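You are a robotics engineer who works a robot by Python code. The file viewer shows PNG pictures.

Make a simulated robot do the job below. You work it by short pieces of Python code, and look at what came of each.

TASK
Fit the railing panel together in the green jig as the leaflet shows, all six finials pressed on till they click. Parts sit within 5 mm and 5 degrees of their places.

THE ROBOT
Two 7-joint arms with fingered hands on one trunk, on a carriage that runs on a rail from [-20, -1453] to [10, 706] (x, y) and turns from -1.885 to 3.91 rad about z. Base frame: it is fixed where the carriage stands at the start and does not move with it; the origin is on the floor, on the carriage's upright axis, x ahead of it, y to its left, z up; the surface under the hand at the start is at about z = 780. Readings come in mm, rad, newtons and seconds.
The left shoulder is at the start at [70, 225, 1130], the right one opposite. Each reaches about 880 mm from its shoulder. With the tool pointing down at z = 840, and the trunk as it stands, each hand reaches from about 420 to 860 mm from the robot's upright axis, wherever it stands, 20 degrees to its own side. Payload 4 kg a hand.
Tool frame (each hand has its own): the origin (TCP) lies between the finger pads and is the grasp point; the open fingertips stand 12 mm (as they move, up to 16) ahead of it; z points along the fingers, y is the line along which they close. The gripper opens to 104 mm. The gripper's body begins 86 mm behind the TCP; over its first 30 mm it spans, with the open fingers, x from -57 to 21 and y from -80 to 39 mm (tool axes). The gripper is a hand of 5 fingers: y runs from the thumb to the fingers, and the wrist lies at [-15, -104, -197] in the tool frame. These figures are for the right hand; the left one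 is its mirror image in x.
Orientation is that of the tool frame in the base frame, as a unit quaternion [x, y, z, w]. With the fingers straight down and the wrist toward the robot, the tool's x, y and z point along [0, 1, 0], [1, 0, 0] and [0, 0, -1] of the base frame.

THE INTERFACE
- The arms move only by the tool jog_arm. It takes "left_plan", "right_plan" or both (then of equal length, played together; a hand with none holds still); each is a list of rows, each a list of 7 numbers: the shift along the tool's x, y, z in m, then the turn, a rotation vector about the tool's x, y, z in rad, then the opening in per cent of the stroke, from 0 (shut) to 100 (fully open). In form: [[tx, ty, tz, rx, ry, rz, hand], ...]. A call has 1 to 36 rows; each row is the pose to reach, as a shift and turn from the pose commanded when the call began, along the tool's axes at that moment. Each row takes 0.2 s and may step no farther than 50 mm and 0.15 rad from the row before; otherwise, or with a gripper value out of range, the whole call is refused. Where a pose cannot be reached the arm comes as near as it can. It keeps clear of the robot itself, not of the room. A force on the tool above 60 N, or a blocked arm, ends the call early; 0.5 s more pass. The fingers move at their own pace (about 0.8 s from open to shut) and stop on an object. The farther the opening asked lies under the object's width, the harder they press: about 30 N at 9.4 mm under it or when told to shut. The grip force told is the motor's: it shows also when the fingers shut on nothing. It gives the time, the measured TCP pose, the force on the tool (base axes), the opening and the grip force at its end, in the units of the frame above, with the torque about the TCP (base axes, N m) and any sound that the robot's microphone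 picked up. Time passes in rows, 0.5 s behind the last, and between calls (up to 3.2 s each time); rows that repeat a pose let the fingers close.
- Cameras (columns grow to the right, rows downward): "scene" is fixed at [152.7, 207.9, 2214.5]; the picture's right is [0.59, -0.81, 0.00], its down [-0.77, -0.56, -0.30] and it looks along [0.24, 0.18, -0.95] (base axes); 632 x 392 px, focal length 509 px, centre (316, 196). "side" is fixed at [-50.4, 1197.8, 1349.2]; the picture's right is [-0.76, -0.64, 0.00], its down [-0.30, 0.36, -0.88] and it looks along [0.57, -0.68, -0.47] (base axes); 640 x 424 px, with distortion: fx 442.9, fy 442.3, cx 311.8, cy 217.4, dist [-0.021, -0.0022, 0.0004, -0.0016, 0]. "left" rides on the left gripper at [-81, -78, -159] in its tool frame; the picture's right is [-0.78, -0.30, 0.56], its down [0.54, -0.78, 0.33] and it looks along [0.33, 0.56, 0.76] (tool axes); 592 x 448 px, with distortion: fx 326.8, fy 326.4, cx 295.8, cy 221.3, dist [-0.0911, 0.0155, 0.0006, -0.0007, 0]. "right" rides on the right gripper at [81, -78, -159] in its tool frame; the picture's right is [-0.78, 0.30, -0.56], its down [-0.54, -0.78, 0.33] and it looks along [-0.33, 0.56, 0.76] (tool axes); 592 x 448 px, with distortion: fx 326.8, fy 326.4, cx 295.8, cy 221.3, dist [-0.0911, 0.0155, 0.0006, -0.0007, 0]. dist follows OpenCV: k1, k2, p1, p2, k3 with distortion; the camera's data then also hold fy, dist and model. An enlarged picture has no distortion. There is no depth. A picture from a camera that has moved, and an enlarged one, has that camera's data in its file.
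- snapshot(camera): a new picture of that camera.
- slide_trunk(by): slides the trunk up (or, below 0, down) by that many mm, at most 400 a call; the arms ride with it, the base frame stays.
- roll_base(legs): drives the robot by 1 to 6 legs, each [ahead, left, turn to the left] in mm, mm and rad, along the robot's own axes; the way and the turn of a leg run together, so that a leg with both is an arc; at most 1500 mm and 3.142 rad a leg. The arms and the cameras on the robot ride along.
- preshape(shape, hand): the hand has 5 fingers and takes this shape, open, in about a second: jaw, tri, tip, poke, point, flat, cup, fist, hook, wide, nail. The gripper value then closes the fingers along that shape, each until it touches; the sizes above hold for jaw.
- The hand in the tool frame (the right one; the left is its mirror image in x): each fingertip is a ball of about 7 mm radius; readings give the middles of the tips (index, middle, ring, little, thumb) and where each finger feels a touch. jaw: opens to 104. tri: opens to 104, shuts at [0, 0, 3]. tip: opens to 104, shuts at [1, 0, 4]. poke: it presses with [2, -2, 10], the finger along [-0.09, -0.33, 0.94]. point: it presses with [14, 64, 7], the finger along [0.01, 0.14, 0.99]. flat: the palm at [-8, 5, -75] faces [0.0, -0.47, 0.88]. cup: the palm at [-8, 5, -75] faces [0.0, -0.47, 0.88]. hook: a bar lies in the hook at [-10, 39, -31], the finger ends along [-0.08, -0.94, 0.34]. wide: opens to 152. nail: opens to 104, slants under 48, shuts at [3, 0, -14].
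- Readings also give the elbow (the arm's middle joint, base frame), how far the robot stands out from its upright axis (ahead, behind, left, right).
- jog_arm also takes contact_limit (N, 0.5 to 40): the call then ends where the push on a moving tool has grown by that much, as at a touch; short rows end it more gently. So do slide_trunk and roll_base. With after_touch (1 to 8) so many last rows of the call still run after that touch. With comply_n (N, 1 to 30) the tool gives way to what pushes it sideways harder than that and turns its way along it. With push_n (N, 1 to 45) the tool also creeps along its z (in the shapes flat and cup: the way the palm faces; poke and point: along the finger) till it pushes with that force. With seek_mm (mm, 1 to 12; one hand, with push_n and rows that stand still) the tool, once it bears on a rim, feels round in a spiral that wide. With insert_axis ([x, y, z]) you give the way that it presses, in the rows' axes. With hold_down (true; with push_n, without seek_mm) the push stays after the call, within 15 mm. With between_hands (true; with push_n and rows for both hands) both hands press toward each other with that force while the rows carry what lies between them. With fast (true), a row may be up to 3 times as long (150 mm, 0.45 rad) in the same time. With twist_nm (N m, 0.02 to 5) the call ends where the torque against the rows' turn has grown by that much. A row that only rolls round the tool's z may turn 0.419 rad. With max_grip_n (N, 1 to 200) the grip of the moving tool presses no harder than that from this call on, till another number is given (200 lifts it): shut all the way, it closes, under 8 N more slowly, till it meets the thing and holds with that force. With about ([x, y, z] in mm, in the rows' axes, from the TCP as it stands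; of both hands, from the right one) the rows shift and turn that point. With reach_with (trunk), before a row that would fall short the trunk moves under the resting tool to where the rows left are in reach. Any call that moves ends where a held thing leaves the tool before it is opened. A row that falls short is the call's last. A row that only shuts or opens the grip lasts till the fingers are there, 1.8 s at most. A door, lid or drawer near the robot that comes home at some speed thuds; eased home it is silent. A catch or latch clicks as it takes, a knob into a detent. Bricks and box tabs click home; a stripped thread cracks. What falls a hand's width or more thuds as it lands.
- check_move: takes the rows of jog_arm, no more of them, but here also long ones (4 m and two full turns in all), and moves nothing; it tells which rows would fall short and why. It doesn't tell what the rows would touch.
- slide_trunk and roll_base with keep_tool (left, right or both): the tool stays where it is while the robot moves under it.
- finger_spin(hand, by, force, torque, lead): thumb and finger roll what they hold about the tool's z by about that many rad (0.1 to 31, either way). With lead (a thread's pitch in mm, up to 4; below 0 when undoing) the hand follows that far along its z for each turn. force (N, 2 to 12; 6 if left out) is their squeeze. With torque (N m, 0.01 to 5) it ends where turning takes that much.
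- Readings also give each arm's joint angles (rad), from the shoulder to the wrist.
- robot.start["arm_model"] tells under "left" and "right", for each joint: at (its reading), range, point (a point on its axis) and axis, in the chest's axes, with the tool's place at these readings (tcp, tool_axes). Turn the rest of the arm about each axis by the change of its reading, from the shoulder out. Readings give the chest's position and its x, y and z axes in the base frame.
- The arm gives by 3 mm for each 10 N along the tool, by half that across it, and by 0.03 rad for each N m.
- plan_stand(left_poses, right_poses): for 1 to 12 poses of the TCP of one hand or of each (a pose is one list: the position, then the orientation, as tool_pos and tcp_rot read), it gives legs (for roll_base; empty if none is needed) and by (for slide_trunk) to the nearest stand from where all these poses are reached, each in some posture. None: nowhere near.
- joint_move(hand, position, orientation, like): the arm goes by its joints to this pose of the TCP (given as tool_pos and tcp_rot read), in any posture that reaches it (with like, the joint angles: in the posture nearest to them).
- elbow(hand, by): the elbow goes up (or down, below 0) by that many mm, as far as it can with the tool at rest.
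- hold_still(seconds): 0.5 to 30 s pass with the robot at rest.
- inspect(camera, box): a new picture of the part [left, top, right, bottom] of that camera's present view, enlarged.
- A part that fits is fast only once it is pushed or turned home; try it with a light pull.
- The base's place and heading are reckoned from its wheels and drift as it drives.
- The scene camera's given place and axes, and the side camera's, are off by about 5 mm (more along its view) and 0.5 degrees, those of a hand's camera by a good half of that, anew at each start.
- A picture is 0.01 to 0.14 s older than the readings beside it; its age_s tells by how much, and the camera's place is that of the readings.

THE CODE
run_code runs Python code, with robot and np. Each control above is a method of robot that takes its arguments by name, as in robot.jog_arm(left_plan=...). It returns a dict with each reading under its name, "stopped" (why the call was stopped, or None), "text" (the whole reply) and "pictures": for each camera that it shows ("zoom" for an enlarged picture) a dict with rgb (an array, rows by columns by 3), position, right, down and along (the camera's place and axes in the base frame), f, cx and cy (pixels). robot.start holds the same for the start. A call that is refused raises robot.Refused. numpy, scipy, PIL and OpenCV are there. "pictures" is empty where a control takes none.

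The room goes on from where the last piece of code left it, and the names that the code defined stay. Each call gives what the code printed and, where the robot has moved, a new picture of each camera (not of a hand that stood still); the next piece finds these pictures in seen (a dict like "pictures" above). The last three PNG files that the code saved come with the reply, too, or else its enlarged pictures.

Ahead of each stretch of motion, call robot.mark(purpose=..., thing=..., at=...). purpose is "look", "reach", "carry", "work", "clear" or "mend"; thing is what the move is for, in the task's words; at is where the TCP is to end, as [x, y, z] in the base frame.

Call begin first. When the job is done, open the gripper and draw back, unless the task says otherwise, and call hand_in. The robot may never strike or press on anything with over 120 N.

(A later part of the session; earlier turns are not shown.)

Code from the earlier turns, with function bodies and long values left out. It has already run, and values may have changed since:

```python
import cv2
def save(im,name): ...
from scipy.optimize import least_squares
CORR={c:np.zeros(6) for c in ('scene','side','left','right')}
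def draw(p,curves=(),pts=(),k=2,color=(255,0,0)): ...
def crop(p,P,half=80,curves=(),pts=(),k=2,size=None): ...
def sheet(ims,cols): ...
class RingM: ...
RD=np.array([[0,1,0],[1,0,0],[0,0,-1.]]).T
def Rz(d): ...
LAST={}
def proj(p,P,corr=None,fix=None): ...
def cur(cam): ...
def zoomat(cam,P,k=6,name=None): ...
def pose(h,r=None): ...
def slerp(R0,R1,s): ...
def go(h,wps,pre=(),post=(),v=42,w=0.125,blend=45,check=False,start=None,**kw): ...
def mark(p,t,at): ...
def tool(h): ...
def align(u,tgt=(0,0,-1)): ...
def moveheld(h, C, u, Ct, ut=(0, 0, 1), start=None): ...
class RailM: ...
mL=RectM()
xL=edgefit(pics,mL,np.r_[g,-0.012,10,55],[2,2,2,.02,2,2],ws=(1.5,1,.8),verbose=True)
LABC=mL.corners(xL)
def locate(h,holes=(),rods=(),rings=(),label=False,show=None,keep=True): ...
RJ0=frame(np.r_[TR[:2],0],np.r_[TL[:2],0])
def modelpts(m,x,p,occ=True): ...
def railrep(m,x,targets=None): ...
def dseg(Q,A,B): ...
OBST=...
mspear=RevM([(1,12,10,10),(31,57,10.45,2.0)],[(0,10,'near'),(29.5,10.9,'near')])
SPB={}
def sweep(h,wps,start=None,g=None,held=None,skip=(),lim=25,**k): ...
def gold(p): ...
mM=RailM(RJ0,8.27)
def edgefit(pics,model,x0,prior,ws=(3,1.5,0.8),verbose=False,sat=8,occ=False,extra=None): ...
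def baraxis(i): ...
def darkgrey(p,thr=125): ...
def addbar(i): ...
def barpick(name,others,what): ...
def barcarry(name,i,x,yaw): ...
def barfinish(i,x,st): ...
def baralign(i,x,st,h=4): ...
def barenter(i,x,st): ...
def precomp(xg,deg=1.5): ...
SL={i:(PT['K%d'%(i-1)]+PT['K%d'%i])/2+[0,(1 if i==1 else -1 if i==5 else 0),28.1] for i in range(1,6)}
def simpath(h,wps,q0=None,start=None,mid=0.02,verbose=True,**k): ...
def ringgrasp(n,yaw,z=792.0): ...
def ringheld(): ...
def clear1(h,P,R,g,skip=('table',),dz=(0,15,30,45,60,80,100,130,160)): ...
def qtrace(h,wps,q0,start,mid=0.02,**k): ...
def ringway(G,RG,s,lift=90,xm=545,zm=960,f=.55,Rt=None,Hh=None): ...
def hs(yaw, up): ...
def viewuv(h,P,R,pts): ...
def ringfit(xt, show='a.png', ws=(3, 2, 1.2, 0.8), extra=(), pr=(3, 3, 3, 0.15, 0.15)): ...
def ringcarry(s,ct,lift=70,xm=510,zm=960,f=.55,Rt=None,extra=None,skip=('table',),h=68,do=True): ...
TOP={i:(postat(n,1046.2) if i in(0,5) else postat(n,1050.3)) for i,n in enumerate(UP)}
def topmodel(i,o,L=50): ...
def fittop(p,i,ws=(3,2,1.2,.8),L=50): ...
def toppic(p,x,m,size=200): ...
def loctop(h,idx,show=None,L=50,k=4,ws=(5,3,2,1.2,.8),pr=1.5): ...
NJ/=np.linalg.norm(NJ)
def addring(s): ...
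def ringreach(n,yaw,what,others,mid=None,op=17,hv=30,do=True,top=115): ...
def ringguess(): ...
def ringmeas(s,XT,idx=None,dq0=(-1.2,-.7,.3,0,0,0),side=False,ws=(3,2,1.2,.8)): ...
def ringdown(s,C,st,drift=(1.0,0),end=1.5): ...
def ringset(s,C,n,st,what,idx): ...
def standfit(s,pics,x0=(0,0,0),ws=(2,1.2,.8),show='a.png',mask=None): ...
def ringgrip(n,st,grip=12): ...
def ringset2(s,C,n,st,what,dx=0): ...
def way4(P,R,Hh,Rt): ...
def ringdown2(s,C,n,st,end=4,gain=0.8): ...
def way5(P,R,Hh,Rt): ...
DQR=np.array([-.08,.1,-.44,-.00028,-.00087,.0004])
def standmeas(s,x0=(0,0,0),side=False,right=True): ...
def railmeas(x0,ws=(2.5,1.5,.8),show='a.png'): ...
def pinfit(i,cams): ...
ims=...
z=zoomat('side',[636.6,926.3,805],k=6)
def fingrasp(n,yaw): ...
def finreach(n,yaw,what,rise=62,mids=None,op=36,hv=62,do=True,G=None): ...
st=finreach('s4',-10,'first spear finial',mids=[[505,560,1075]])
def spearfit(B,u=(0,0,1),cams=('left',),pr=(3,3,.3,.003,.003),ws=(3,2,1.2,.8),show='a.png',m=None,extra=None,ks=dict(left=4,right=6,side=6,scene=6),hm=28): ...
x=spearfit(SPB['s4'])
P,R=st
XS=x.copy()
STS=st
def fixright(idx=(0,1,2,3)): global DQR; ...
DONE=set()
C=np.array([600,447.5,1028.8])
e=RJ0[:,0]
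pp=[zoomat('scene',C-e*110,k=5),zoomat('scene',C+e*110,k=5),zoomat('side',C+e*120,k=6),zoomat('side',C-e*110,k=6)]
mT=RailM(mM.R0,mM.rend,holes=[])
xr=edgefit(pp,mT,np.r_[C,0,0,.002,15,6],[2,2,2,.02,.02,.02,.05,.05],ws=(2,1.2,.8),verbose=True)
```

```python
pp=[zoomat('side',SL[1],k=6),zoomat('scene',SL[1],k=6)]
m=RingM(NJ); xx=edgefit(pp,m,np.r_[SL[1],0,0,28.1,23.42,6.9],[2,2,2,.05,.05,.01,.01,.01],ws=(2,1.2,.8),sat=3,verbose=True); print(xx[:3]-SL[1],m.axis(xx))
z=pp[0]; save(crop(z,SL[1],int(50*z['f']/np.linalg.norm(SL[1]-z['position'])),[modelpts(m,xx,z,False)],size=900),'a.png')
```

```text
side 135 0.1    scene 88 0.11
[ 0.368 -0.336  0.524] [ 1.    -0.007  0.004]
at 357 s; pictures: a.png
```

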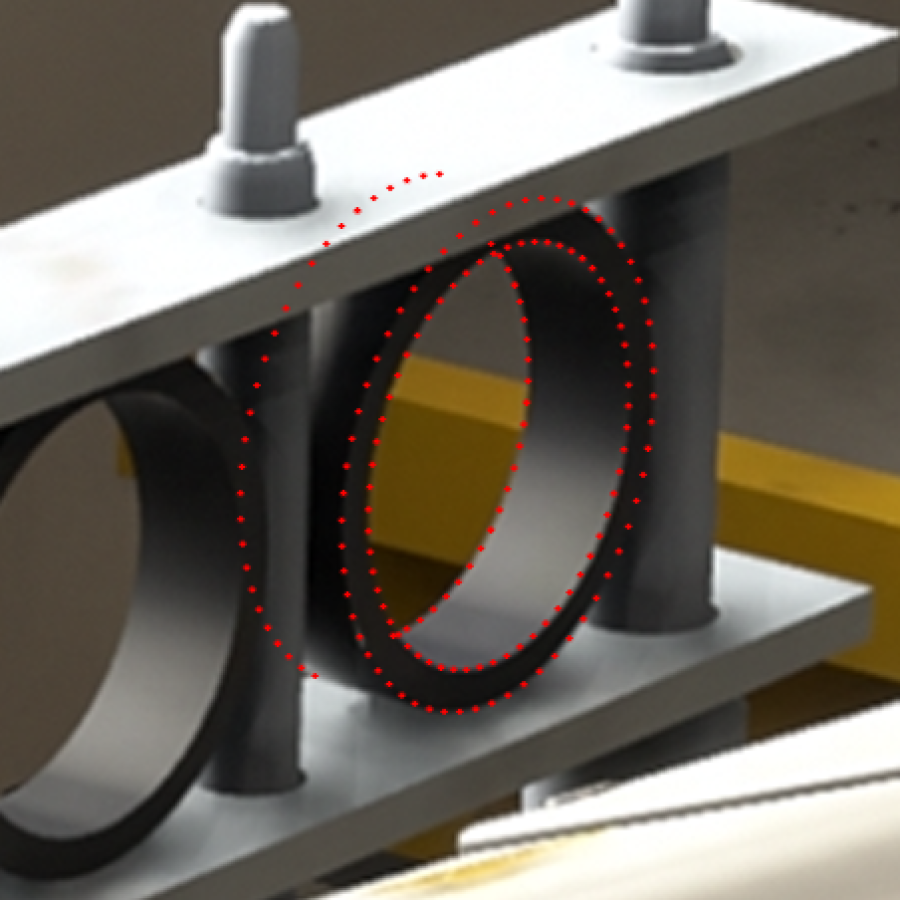

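```python
def fingrip(B,st,bt=(-.6,1.6,22.3),grip=10,op=None):
    P,R=st; G=B-R@np.array(bt)
    r=go('left',[(np.r_[G[:2],P[2]-14],R,op,8),(G+[0,0,10],R,op,9),(G,R,op,6)],start=(P,R),blend=6,contact_limit=2.5)
    if r['stopped'] is not None: print('touched'); return None
    P,R=tool('left'); x=spearfit(B,show=None); b=R.T@(x[:3]-P); print('base in tool',b); d=R@(b-bt); d=d*(np.abs(d)>0.7)
    r=go('left',[(P+d,R,24)],post=[0,0],start=(P,R),max_grip_n=grip); print(LAST['left_fingertips'])
    P,R=tool('left'); x=spearfit(x[:3],pr=(3,3,1,.08,.08)); print('base in tool',R.T@(x[:3]-P),'lean',np.degrees(x[3:5])); return x,(P,R)
x,st=fingrip(XS[:3],STS)
```

```text
left t=359.5 P=[496.5 661.4 803.6] tilt=[ 0.16  0.16 -9.95] F=[0.4 0.5 0.3] Tq=[0.01 0.01 0.  ] w=38.6 grip=0.0 err=[ 0.4 -1.   0.5] [-1. -1.  1.]
   q [ 1.189  1.169 -1.758  2.028  0.534 -0.789  1.152] elbow [ 213.3  921.7 1134.8] chest z 1193.7 stopped: None
   > left joints allow a turn about the tool's z of: [0.349, -2.269]
    left 150 0.13
base in tool [-1.347 -0.003 22.519]
left t=362.5 P=[494.4 662.4 803.8] tilt=[ 0.16  0.16 -9.95] F=[-1.  -1.3  0.9] Tq=[ 0.04 -0.01  0.03] w=9.2 grip=7.3 err=[-0.2  0.5  0.2] [-2. -2.  0.]
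   q [ 1.185  1.175 -1.758  2.037  0.529 -0.792  1.157] elbow [ 211.6  922.3 1132.5] chest z 1193.7 stopped: None
   > left_mean force: [-0.13, 0.0, 0.41]
   > left_touch: [[-6.1, 8.2, 2.7], [5.0, 7.1, 10.0], -, -, [-0.3, -7.4, 2.2]]
   > left joints allow a turn about the tool's z of: [0.524, -2.269]
[[-8.7, 9.7, 3.7], [9.1, 11.2, 2.7], [24.7, -6.9, -58.4], [36.2, -7.9, -64.2], [-0.6, -11.4, 1.5]]
    left 136 0.11
base in tool [-2.213 -2.073 22.028] lean [ 5.381 -0.012]
at 362 s; pictures: scene, left, side, a.png
```

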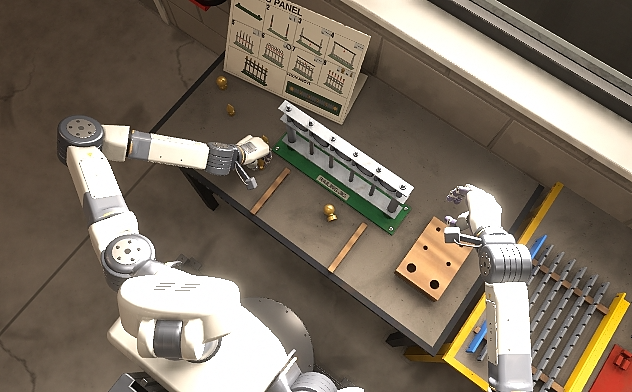

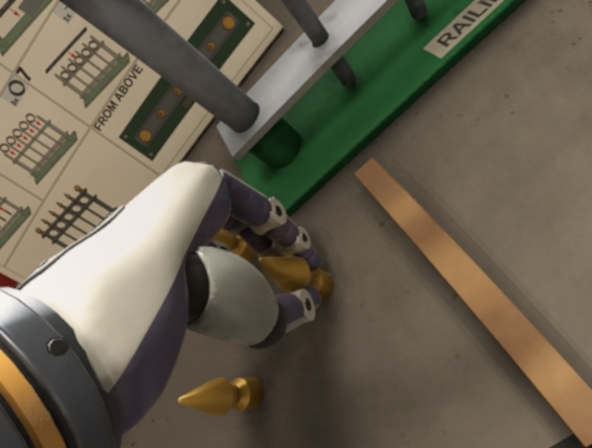

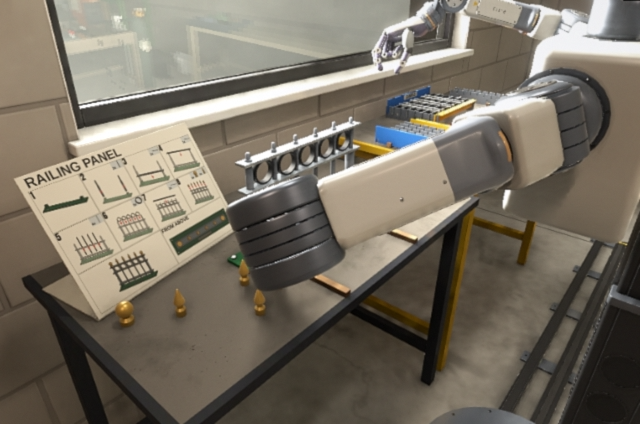

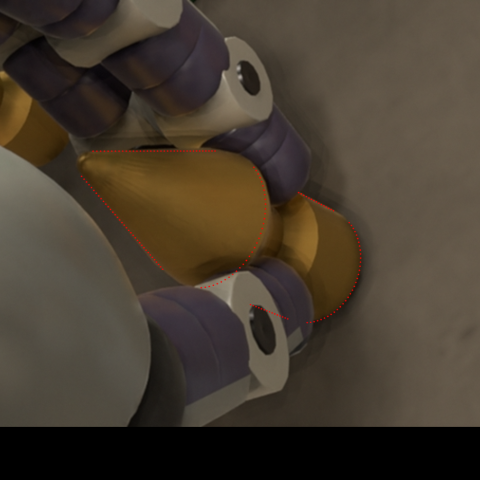

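```python
def uax(x): u=np.r_[x[3:5],1.]; return u/np.linalg.norm(u)
def fincarry(n,i,x,st,what,yaw=0,mids=((510,610,1075),),lift=105,h=12,r=11,L=61,do=True):
    P0,R0=st; u=uax(x); bt=R0.T@(x[:3]-P0); ut=R0.T@u
    Rn=Rz(yaw)@RD; Rt=align(Rn@ut,[0,0,1])@Rn; Hh=TOP[i]+[0,0,h]-Rt@bt
    held=np.array([np.r_[bt+ut*t,r] for t in np.arange(r*.7,L-r*.7,5)])
    wp=[(P0+[0,0,lift],R0,0,20)]+[(np.array(m_,float),slerp(R0,Rt,.7),0,40) for m_ in mids]+[(Hh+[-22,6,16],Rt,0,28),(Hh,Rt,0,9)]
    sweep('left',wp,start=st,g=12,held=held,lim=40,skip=('table',n),blend=45); t=qtrace('left',wp,LAST['left_joint angles'],st,mid=.005); print('min margin',t[:,7].min().round(2),t[-1].round(2))
    c=go('left',wp,start=st,check=True)
    if 'every row' not in c['text'] or not do: return None
    mark('carry',what,Hh-[0,0,h+14]); OBST.pop(n,None); go('left',wp,start=st); print(LAST['left_fingertips']); return bt,ut
def finmeas(i,BT,cams=('left','right','side','scene'),m=None,ws=(4,2.5,1.5,.8),hm=28,show='a.png',loc=None):
    bt,ut=BT
    if 'right' in cams: fixright([j for j in range(6) if j<i and j not in DONE][:4])
    if loc: loctop('left',loc,L=12,k=6,ws=(2.5,1.5,1,.8),show='b.png')
    P,R=tool('left'); x=spearfit(P+R@bt,R@ut,cams=cams,pr=(3,3,2,.08,.08),ws=ws,m=m,hm=hm,show=show)
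    print('base',x[:3].round(2),'off pin',(x[:3]-TOP[i]).round(2),'lean',np.degrees(x[3:5]).round(2),'in tool',(R.T@(x[:3]-P)).round(1)); return x,(P,R),(R.T@(x[:3]-P),R.T@uax(x))
BT=fincarry('s4',4,x,st,'first spear finial',yaw=-5)
x,st,BT=finmeas(4,BT,loc=(2,3,4))
```

```text
17 rows; clearances: {'plate': (39.3, 0, [9, 24, -15, 8]), 's3': (25.8, 0, [27, 24, -44, 10]), 'pick4': (8.8, 16, [-2, -1, 14, 11]), 'railT': (30.3, 16, [-2, -1, 14, 11])}
min margin 0.27 [   1.64    0.81   -1.42    1.91    1.05   -1.37    1.02    0.61  323.18  847.95 1213.97  481.18  574.95 1271.77]
17 rows: every row is in reach
left fingertips at the last pose, as now bent (base frame): [[611.0, 545.0, 1081.0], [614.0, 563.0, 1083.0], [592.0, 580.0, 1142.0], [591.0, 591.0, 1148.0], [591.0, 556.0, 1082.0]]
left t=366.4 P=[ 601.7  553.4 1084.9] tilt=[ 0.57 -4.94 -5.  ] F=[ 0.   0.7 -0.1] Tq=[ 0.02 -0.01 -0.01] w=7.0 grip=7.4 err=[ 0.5 -0.   0.6] [-7.  3. -0.]
   q [ 1.721  0.815 -1.515  1.902  1.087 -1.314  1.049] elbow [ 320.6  850.7 1232. ] chest z 1193.5 stopped: None
   > left_touch: [[-6.1, 8.5, 0.8], [5.2, 6.0, 5.9], -, -, [-1.2, -7.4, 1.2]]
   > left joints allow a turn about the tool's z of: [3.491, -2.618]
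[[-7.7, 9.8, 4.9], [9.8, 9.4, 2.6], [25.2, -4.1, -66.6], [36.3, -4.9, -71.0], [0.5, -12.6, 2.5]]
  locate right dq [ 0.6  0.3  0.1 -0.5  1.9 -0.4] rms 0.12 n 4
  fixright [ 0.1 -0.6  0.2 -1.7  2.4 -1.2] rms 0.53 8
  loctop left dq [ 1.1  0.9  1.2 -0.5  0.5  0.8] rms 1.03 n 3
    left 100 0.17    right 83 0.16    side 0 None    scene 94 0.2
base [ 602.11  552.39 1060.95] off pin [ 1.18  0.72 10.83] lean [-1.18  0.59] in tool [-1.8 -1.  22.7]
at 366 s; pictures: scene, left, side, b.png, a.png
```

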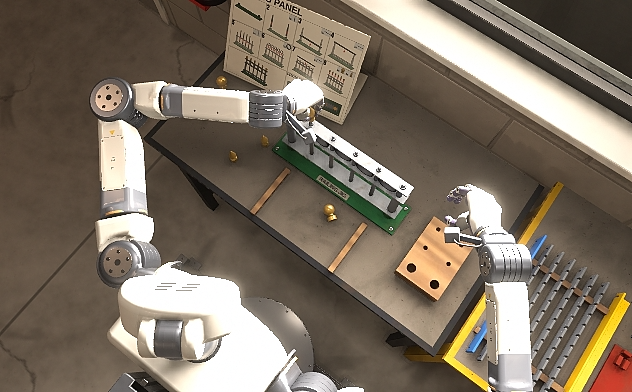

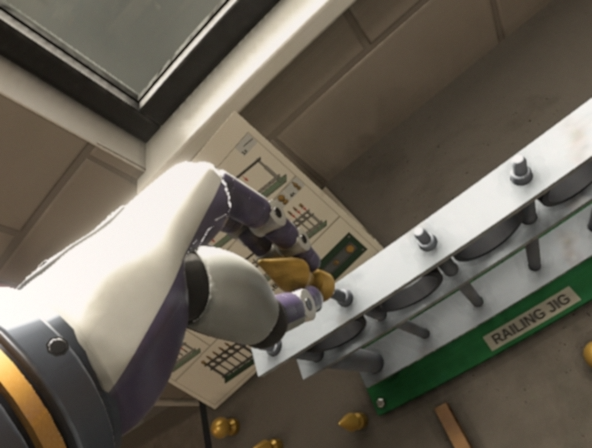

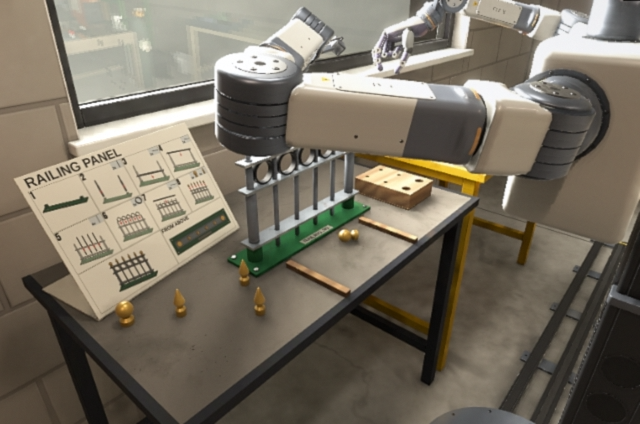

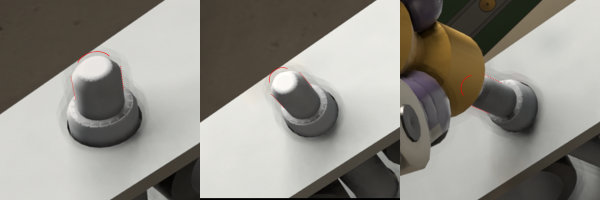

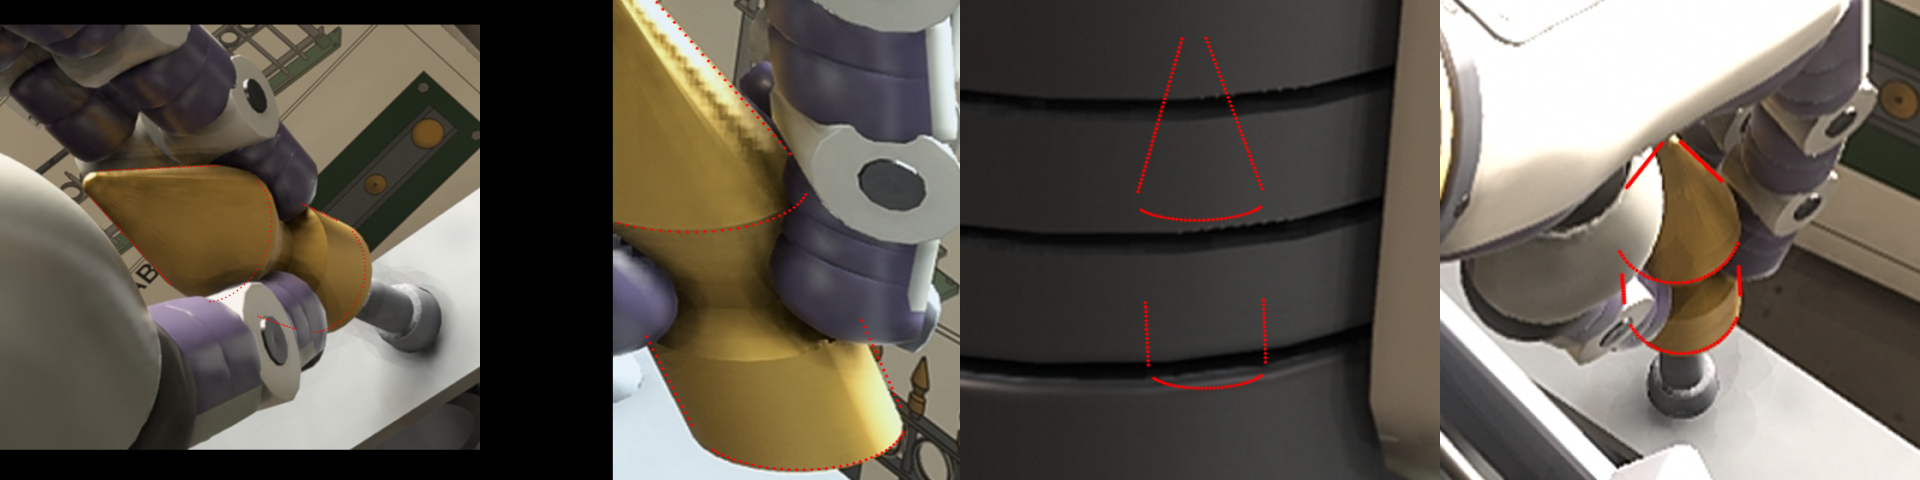

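```python
cur('left')['dq'][:]=0
x,st,BT=finmeas(4,BT,cams=('right','scene'),ws=(2,1.2,.8))
xl=spearfit(x[:3],uax(x),cams=('left',),pr=(3,3,2,.08,.08),ws=(2.5,1.5,.8),show=None); print(xl[:3]-x[:3],np.degrees(xl[3:5]))
```

```text
right 81 0.14    scene 105 0.15
base [ 602.16  552.2  1061.07] off pin [ 1.23  0.52 10.94] lean [-1.82  0.74] in tool [-1.7 -1.4 24.1]
    left 131 0.11
[-2.718 -2.348  5.866] [-1.736  0.449]
at 366 s; pictures: a.png
```

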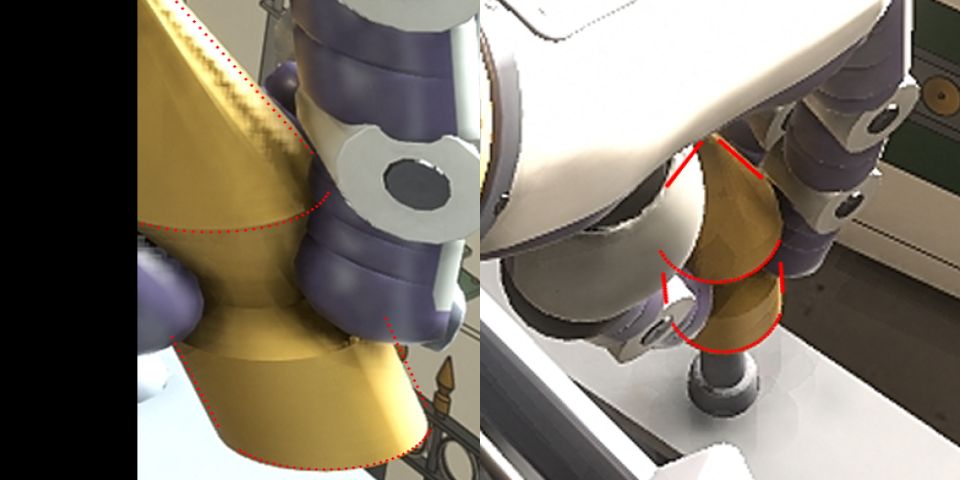

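```python
def finenter(i,x,st,depth=14.5,lim=4):
    Pt,Rt=moveheld('left',x[:3],uax(x),TOP[i]+[0,0,3.5],(0,0,1),start=st)
    r=go('left',[(Pt,Rt,0,3),(Pt-[0,0,3.5+depth],Rt,0,2.5)],w=0.012,start=st,blend=1,contact_limit=lim); return r
r=finenter(4,x,st); print([l for l in r['text'].split('\n') if 'sound' in l or 'hear' in l or 'click' in l])
x,st,BT=finmeas(4,BT,cams=('right','scene'),ws=(3,2,1.2,.8))
```

```text
left t=369.2 P=[ 601.8  552.9 1060.7] tilt=[ 1.3  -3.24 -4.84] F=[0.  0.2 0.3] Tq=[ 0.   -0.01  0.  ] w=10.1 grip=7.0 err=[0.7 0.1 0.9] [-1. -2.  6.]
   q [ 1.696  0.805 -1.552  1.892  1.07  -1.299  1.065] elbow [ 321.8  846.7 1225. ] chest z 1193.3 stopped: None
   > left_touch: [[-5.9, 7.4, 3.1], [5.4, 5.4, 7.7], -, -, [0.3, -8.7, 1.9]]
   > left joints allow a turn about the tool's z of: [3.491, -2.618]
[]
  locate right dq [ 0.6  0.3  0.1 -0.5  1.9 -0.4] rms 0.15 n 4
  fixright [ 0.2 -0.7  0.3 -1.8  2.4 -1.2] rms 0.57 8
    right 129 0.3    scene 79 0.11
base [ 601.82  550.99 1038.42] off pin [  0.89  -0.68 -11.71] lean [-0.16  1.57] in tool [-2.9 -0.6 22.3]
at 369 s; pictures: scene, left, side, a.png
```

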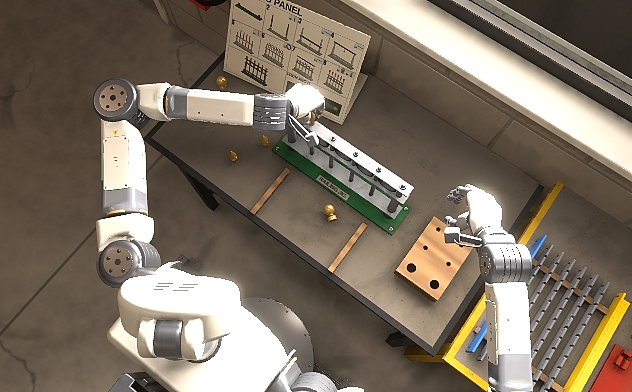

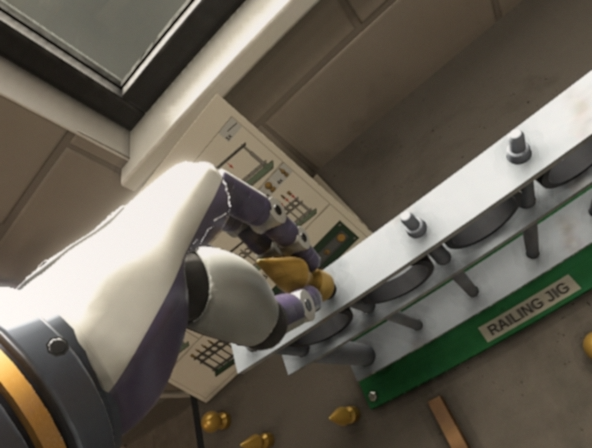

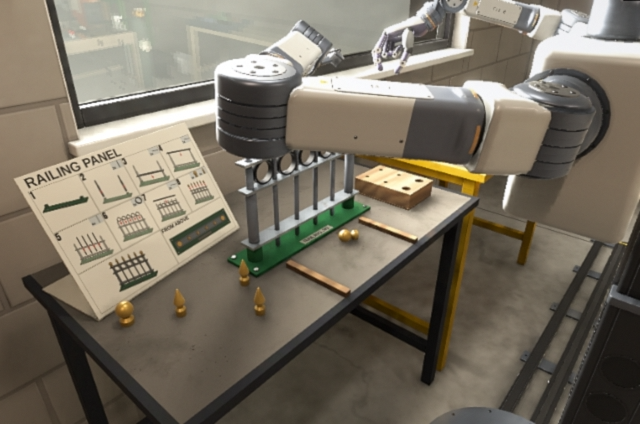

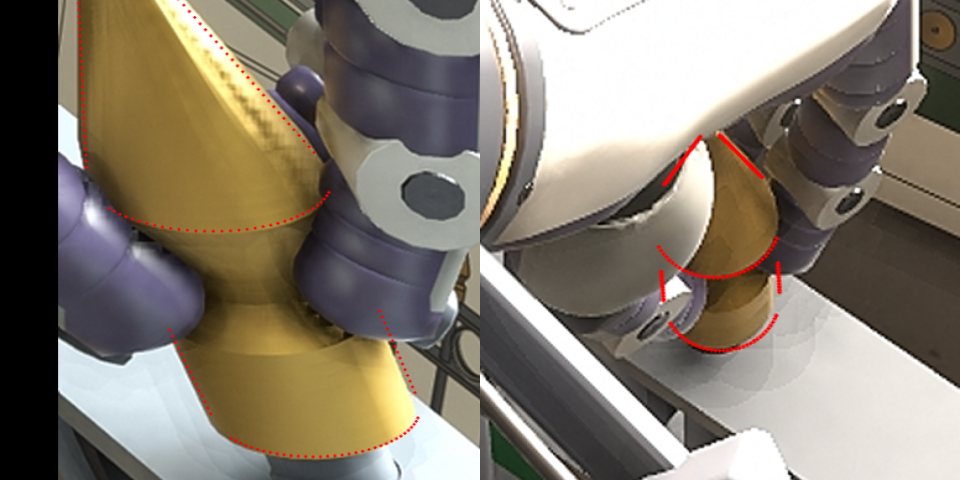

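```python
def sounds(r): return [ (k,v) for k,v in r.items() if k not in('text','pictures') and ('sound' in k or 'hear' in k)]+[l for l in r['text'].split('\n') if any(w in l.lower() for w in('sound','heard','click','microphone'))]
P,R=tool('left'); mark('work','first spear finial',P-[0,0,3])
r=go('left',[(P-[0,0,11],R,0,1.6)],start=(P,R),contact_limit=20,max_grip_n=14); print(sounds(r)); print(LAST['left_fingertips'])
x,st,BT=finmeas(4,BT,cams=('right','scene'),ws=(3,2,1.2,.8))
```

```text
left t=371.3 P=[ 601.8  553.3 1059. ] tilt=[ 1.22 -3.97 -4.68] F=[-0.2  0.5 17.3] Tq=[ 0.02 -0.06 -0.03] w=8.6 grip=13.5 err=[ 0.5 -0.1  9.2] [-4. -9.  0.]
   q [ 1.686  0.806 -1.552  1.899  1.051 -1.292  1.073] elbow [ 324.3  847.  1223. ] chest z 1193.3 stopped: None
   > left_touch: [[-6.3, 7.5, 4.2], [5.4, 5.8, 10.7], -, -, [-0.7, -7.9, 4.5]]
   > left joints allow a turn about the tool's z of: [3.491, -2.618]
   > heard: snap
[('heard', 'snap'), 'heard: snap']
[[-8.9, 9.5, 4.0], [9.4, 8.8, 2.4], [25.2, -4.1, -66.6], [36.3, -4.9, -71.0], [-0.5, -11.0, 2.1]]
  locate right dq [ 0.1  0.1  0.2 -0.4  0.9  0. ] rms 0.25 n 4
  fixright [-0.9 -1.1 -0.4 -1.5  2.4 -1.7] rms 0.6 8
    right 121 0.32    scene 105 0.11
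base [ 601.41  551.22 1037.18] off pin [  0.48  -0.45 -12.94] lean [-1.12 -0.74] in tool [-2.6 -1.2 21.9]
at 371 s; pictures: scene, side, a.png
```

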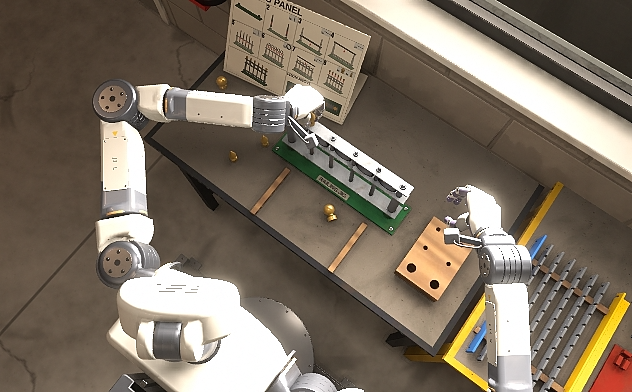

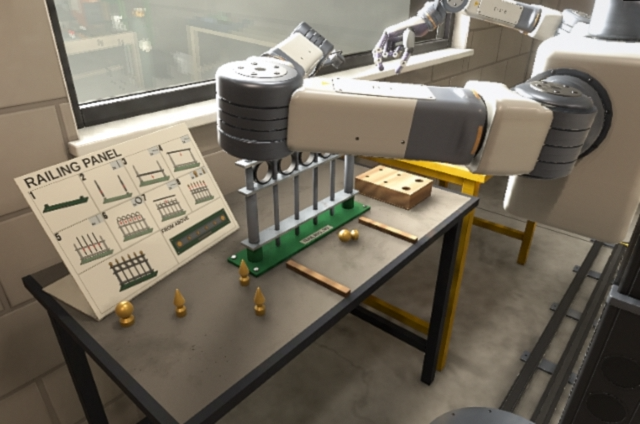

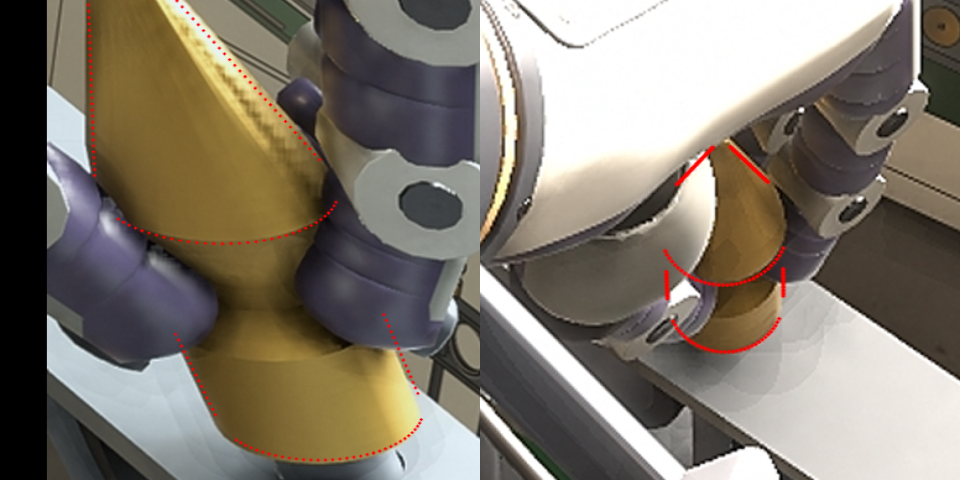

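```python
def pullcheck(up,rel=None):
    P,R=tool('left'); r=go('left',[(P+[0,0,up],R,0,3)],post=[0,0,0],start=(P,R),contact_limit=None) if False else go('left',[(P+[0,0,up],R,0,3)],post=[0,0,0],start=(P,R))
    print('mean force',r.get('left_mean force'),sounds(r)); return r
z0=pose('left')[0][2]; r=pullcheck(13.0); print('rose',pose('left')[0][2]-z0)
x2,st,BT=finmeas(4,BT,cams=('right','scene'),ws=(3,2,1.2,.8))
```

```text
left t=373.5 P=[ 602.2  554.5 1061.5] tilt=[ 1.3  -3.41 -4.84] F=[ 0.1 -0.3 -2.1] Tq=[ 0.02 -0.05  0.  ] w=7.3 grip=14.4 err=[  1.    1.2 -10.7] [-0. 12. -1.]
   q [ 1.691  0.806 -1.545  1.895  1.068 -1.304  1.061] elbow [ 322.9  848.9 1226.3] chest z 1192.7 stopped: None
   > left_mean force: [-0.12, -0.13, -2.42]
   > left_touch: [[-7.3, 8.0, 2.4], [5.0, 7.4, 10.4], -, -, [-0.1, -7.8, -0.7]]
   > left joints allow a turn about the tool's z of: [3.491, -2.618]
mean force [-0.12, -0.13, -2.42] []
rose 2.5
  locate right dq [-0.3  0.3  0.1 -1.3  0.5  0.9] rms 0.37 n 4
  fixright [-1.7 -0.2 -0.3 -1.5  2.6 -0.1] rms 0.6 8
    right 119 0.22    scene 84 0.1
base [ 602.48  552.35 1037.42] off pin [  1.54   0.68 -12.71] lean [0.02 1.77] in tool [-2.6 -1.  23.7]
at 374 s; pictures: scene, side, a.png
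```

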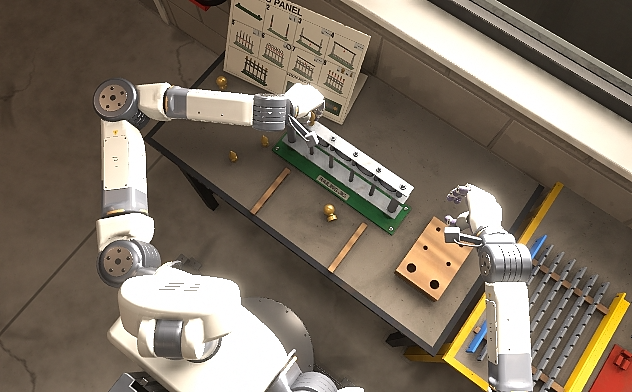

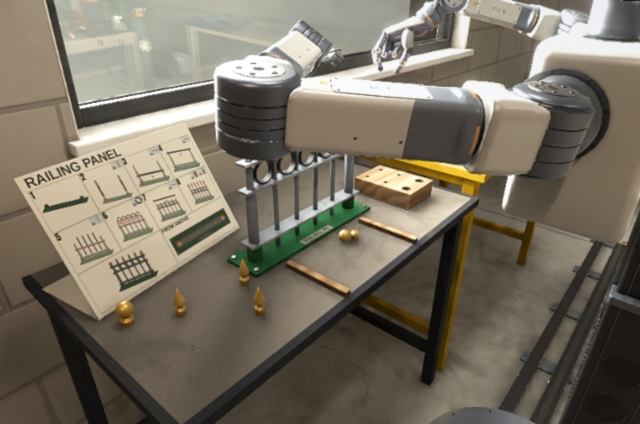

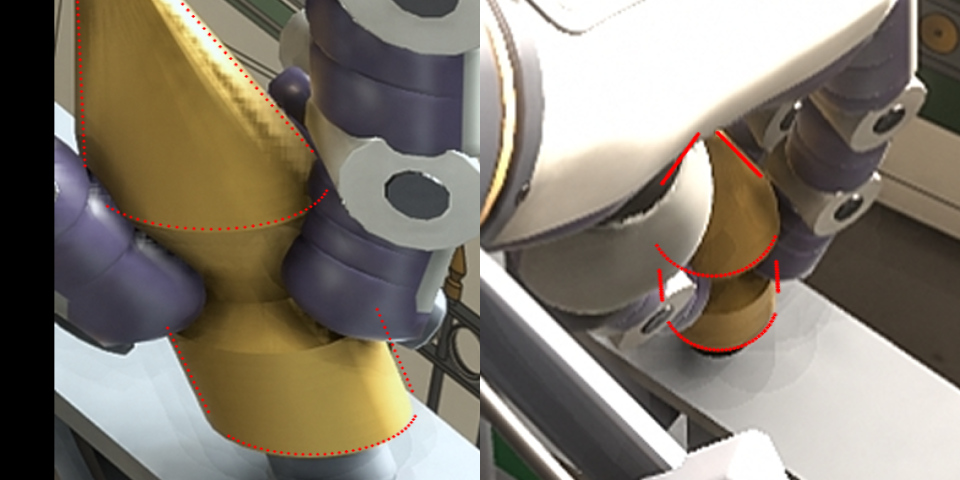

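```python
def addfin(i):
    DONE.add(i); B=np.r_[TOP[i][:2],TOP[i][2]-14]
    if i in(0,5): OBST['fin%d'%i]=(lambda B:lambda Q:np.minimum(np.linalg.norm(Q-B-[0,0,32],axis=1)-16,dseg(Q,B+[0,0,5],B+[0,0,6])-13.5))(B)
    else: OBST['fin%d'%i]=(lambda B:lambda Q:np.minimum(dseg(Q,B+[0,0,8],B+[0,0,32])-11,dseg(Q,B+[0,0,32],B+[0,0,58])-4))(B)
def finrelease(i,what,op=36,down=1.2):
    P,R=tool('left'); mark('clear',what,P+[0,0,80]); go('left',[(P-[0,0,down],R,0,1.5)],post=[op*.7,op],start=(P,R)); addfin(i)
finrelease(4,'first spear finial')
finreach('s3',0,'second spear finial',rise=88,mids=[[535,690,1105]],do=False)
```

```text
left t=375.5 P=[ 601.9  554.  1061.4] tilt=[ 1.3  -3.24 -4.84] F=[0.8 0.7 0.7] Tq=[-0.02  0.01  0.  ] w=36.8 grip=0.1 err=[-0.4 -0.4  1.4] [-2.  1. -0.]
   q [ 1.691  0.805 -1.545  1.894  1.07  -1.304  1.061] elbow [ 322.7  847.8 1223.5] chest z 1192.8 stopped: None
   > left_mean force: [-0.23, -0.02, -0.48]
   > left joints allow a turn about the tool's z of: [3.491, -2.618]
19 rows; clearances: {'pick4': (14.7, 0, [0, -26, 3, 8]), 'ring5': (38.5, 0, [0, -26, 3, 8]), 'ring4': (39.1, 0, [-9, 26, 4, 8]), 'railT': (23.1, 0, [0, -26, 3, 8]), 'fin4': (5.8, 1, [0, -26, 3, 8]), 'railM': (27.8, 16, [-8, 26, -86, 15]), 's3': (22.1, 18, [-9, 26, 4, 8])}
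min margin 0.46 max step 0.11 [   1.24    1.16   -1.58    1.92    0.77   -0.92    1.04    0.59  221.09  919.07 1143.1   453.15  713.13 1062.  ]
19 rows: every row is in reach
left fingertips at the last pose, as now bent (base frame): [[583.0, 689.0, 860.0], [584.0, 707.0, 860.0], [551.0, 723.0, 919.0], [550.0, 735.0, 927.0], [531.0, 698.0, 861.0]]
at 376 s; pictures: scene, left, side
```

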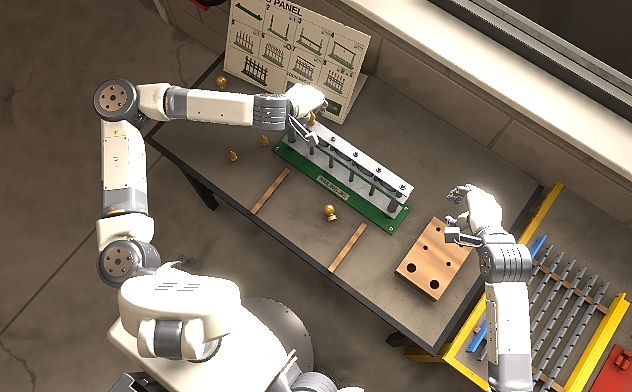

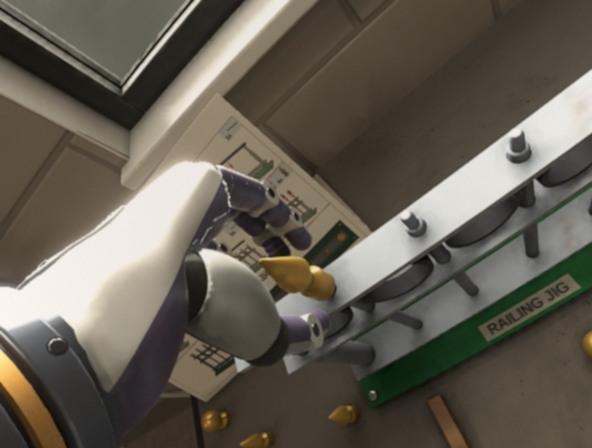

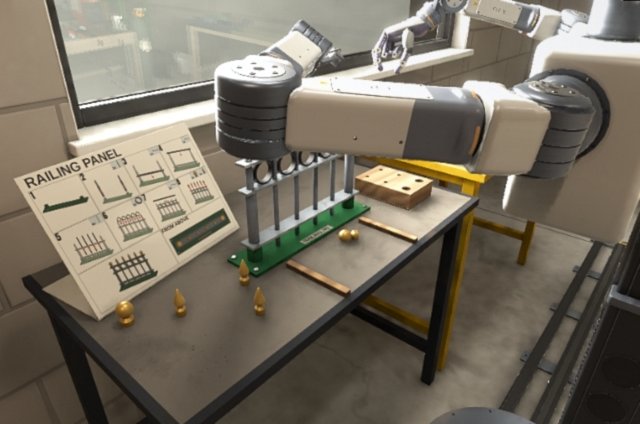

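```python
st=finreach('s3',0,'second spear finial',rise=88,mids=[[530,690,1105]])
x=spearfit(SPB['s3']); P,R=st; print(x,'base in tool',R.T@(x[:3]-P)); XS,STS=x,st
fixright((0,1,2,3)); xx=spearfit(np.r_[TOP[4][:2],1036.4],cams=('right','side','scene'),pr=(2,2,2,.05,.05),show='b.png'); print('seated spear',xx[:3]-TOP[4],np.degrees(xx[3:5]))
```

```text
19 rows; clearances: {'pick4': (14.7, 0, [0, -26, 3, 8]), 'ring5': (38.5, 0, [0, -26, 3, 8]), 'ring4': (39.1, 0, [-9, 26, 4, 8]), 'railT': (23.2, 0, [0, -26, 3, 8]), 'fin4': (5.8, 1, [0, -26, 3, 8]), 'railM': (27.8, 16, [-8, 26, -86, 15]), 's3': (22.1, 18, [-9, 26, 4, 8])}
min margin 0.44 max step 0.12 [   1.24    1.16   -1.58    1.92    0.77   -0.92    1.04    0.59  221.13  919.07 1143.2   453.15  713.13 1062.  ]
19 rows: every row is in reach
left fingertips at the last pose, as now bent (base frame): [[583.0, 689.0, 860.0], [584.0, 707.0, 860.0], [551.0, 723.0, 919.0], [550.0, 735.0, 927.0], [531.0, 698.0, 861.0]]
left t=379.6 P=[557.4 697.3 865.7] tilt=[-0.16 -0.16 -0.3 ] F=[-0.1  0.2  0.1] Tq=[ 0.02  0.   -0.03] w=37.2 grip=0.1 err=[-0.2 -0.9  0.9] [-3. -3. -5.]
   q [ 1.33   1.157 -1.684  1.922  0.773 -0.892  1.077] elbow [ 228.4  918.9 1152.1] chest z 1192.3 stopped: None
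   > left joints allow a turn about the tool's z of: [3.491, -2.269]
    left 138 0.11
[560.588 698.    780.87    0.002  -0.   ] base in tool [ 0.658  2.242 84.817]
  locate right dq [-0.2  0.3  0.  -1.2  0.5  0.8] rms 0.3 n 4
  fixright [-1.5 -0.2 -0.2 -1.5  2.3 -0.1] rms 0.78 8
    right 127 0.3    side 128 0.15    scene 103 0.15
seated spear [  1.333   0.623 -13.317] [-0.965  0.   ]
at 380 s; pictures: scene, left, side, a.png, b.png
```

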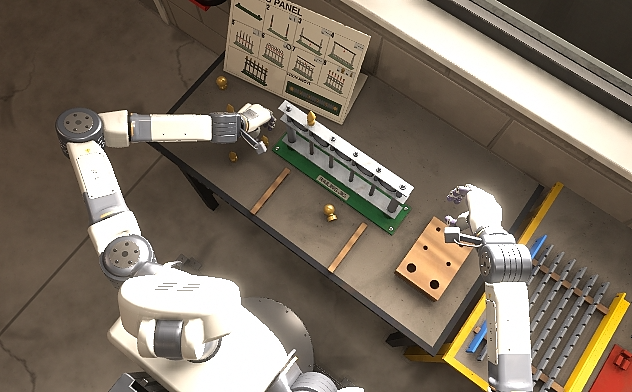

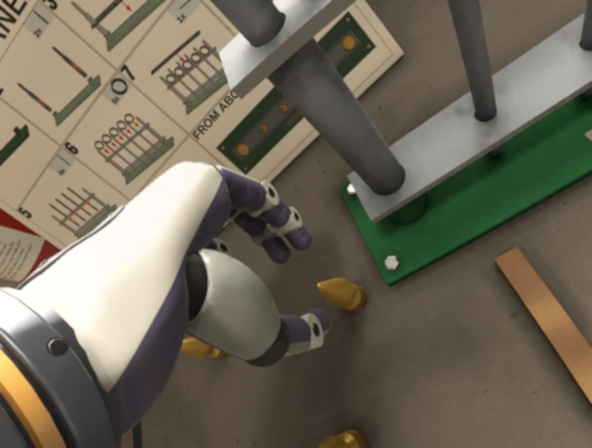

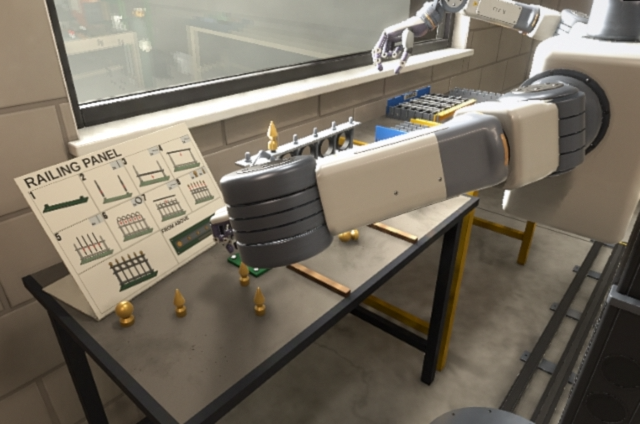

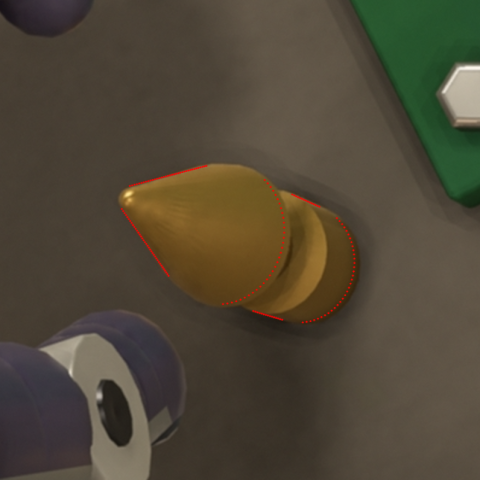

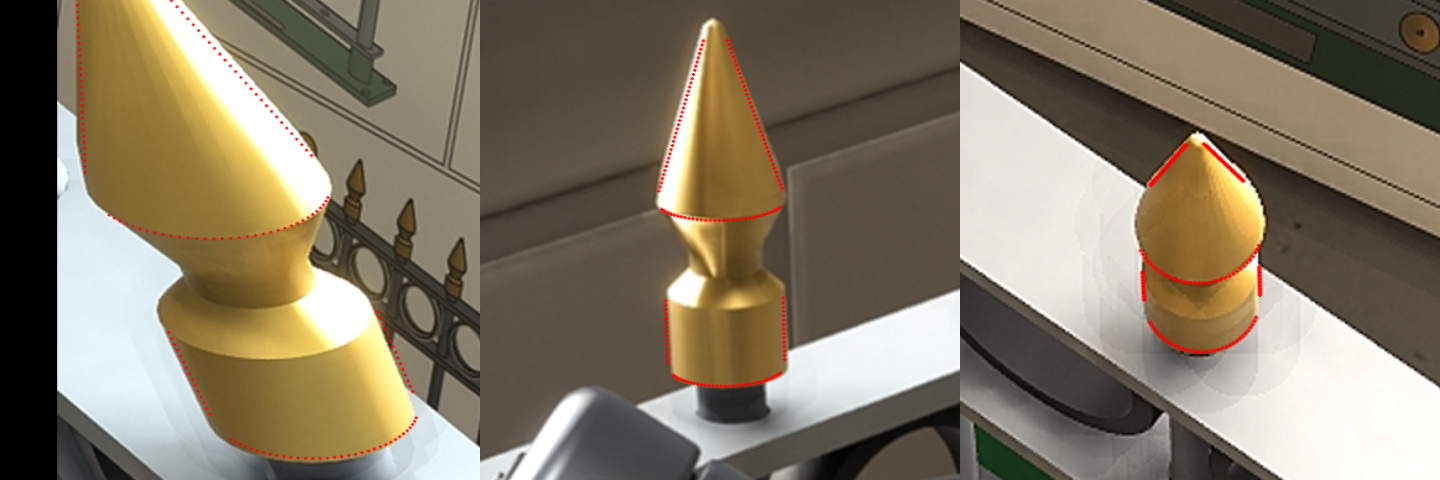

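```python
def repins(cams=('scene','side'),idx=range(6)):
    for i in idx:
        if i in DONE: continue
        Q,_,_,_=pinfit(i,cams); print(i,(Q-TOP[i]).round(2),end=' '); TOP[i]=np.r_[Q[:2],TOP[i][2]]
    print()
repins()
def fingrip(B,st,bt=(-1.0,0.2,22.3),grip=10,op=None,m=None,hm=28,pre=24):
    P,R=st; G=B-R@np.array(bt)
    r=go('left',[(np.r_[G[:2],P[2]-14],R,op,8),(G+[0,0,10],R,op,9),(G,R,op,6)],start=(P,R),blend=6,contact_limit=2.5)
    if r['stopped'] is not None: print('touched'); return None
    P,R=tool('left'); x=spearfit(B,show=None,m=m,hm=hm); b=R.T@(x[:3]-P); print('base in tool',b); d=R@(b-bt); d=d*(np.abs(d)>1.2)
    if d.any(): r=go('left',[(P+d,R,pre)],post=[0,0],start=(P,R),max_grip_n=grip)
    else: r=go('left',[],pre=[pre,0,0],max_grip_n=grip)
    print(LAST['left_fingertips'])
    P,R=tool('left'); x=spearfit(x[:3],pr=(3,3,1,.08,.08),m=m,hm=hm); print('base in tool',R.T@(x[:3]-P),'lean',np.degrees(x[3:5])); return x,(P,R)
x,st=fingrip(XS[:3],STS)
```

```text
0 [0.01 0.   0.12] 1 [ 0.21 -0.24 -0.08] 2 [ 0.01 -0.1   0.03] 3 [ 0.02  0.01 -0.03] 5 [0.03 0.03 0.  ] 
left t=382.8 P=[559.5 697.7 801.8] tilt=[-0.16 -0.16 -0.3 ] F=[-0.4 -0.6  0. ] Tq=[-0.01  0.02  0.  ] w=37.2 grip=0.1 err=[-0.8 -1.4 -1.4] [-1.  2. -1.]
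   q [ 1.244  1.098 -1.751  1.824  0.635 -0.784  1.178] elbow [ 233.6  912.1 1133.6] chest z 1189.1 stopped: None
   > left joints allow a turn about the tool's z of: [0.349, -2.443]
    left 145 0.14
base in tool [-1.839 -0.559 20.274]
left t=385.2 P=[559.5 698.4 803.8] tilt=[-0.16 -0.32 -0.3 ] F=[0.5 0.2 2.8] Tq=[0. 0. 0.] w=7.1 grip=7.0 err=[-0.6  0.3  0.4] [-2. -0. -1.]
   q [ 1.25   1.101 -1.749  1.829  0.641 -0.787  1.175] elbow [ 240.3  908.8 1132.7] chest z 1189.2 stopped: None
   > left_mean force: [0.84, 0.12, 1.78]
   > left_touch: [[-7.8, 6.6, 4.9], [5.9, 5.3, 9.8], -, -, [-1.8, -9.8, 2.4]]
   > left joints allow a turn about the tool's z of: [0.349, -2.443]
[[-8.8, 8.8, 4.7], [8.8, 8.3, 4.2], [24.2, -6.7, -55.7], [35.8, -8.1, -61.9], [-0.1, -14.6, 3.6]]
    left 144 0.12
base in tool [-2.858 -2.748 21.332] lean [2.525 0.537]
at 385 s; pictures: scene, left, side, a.png
```

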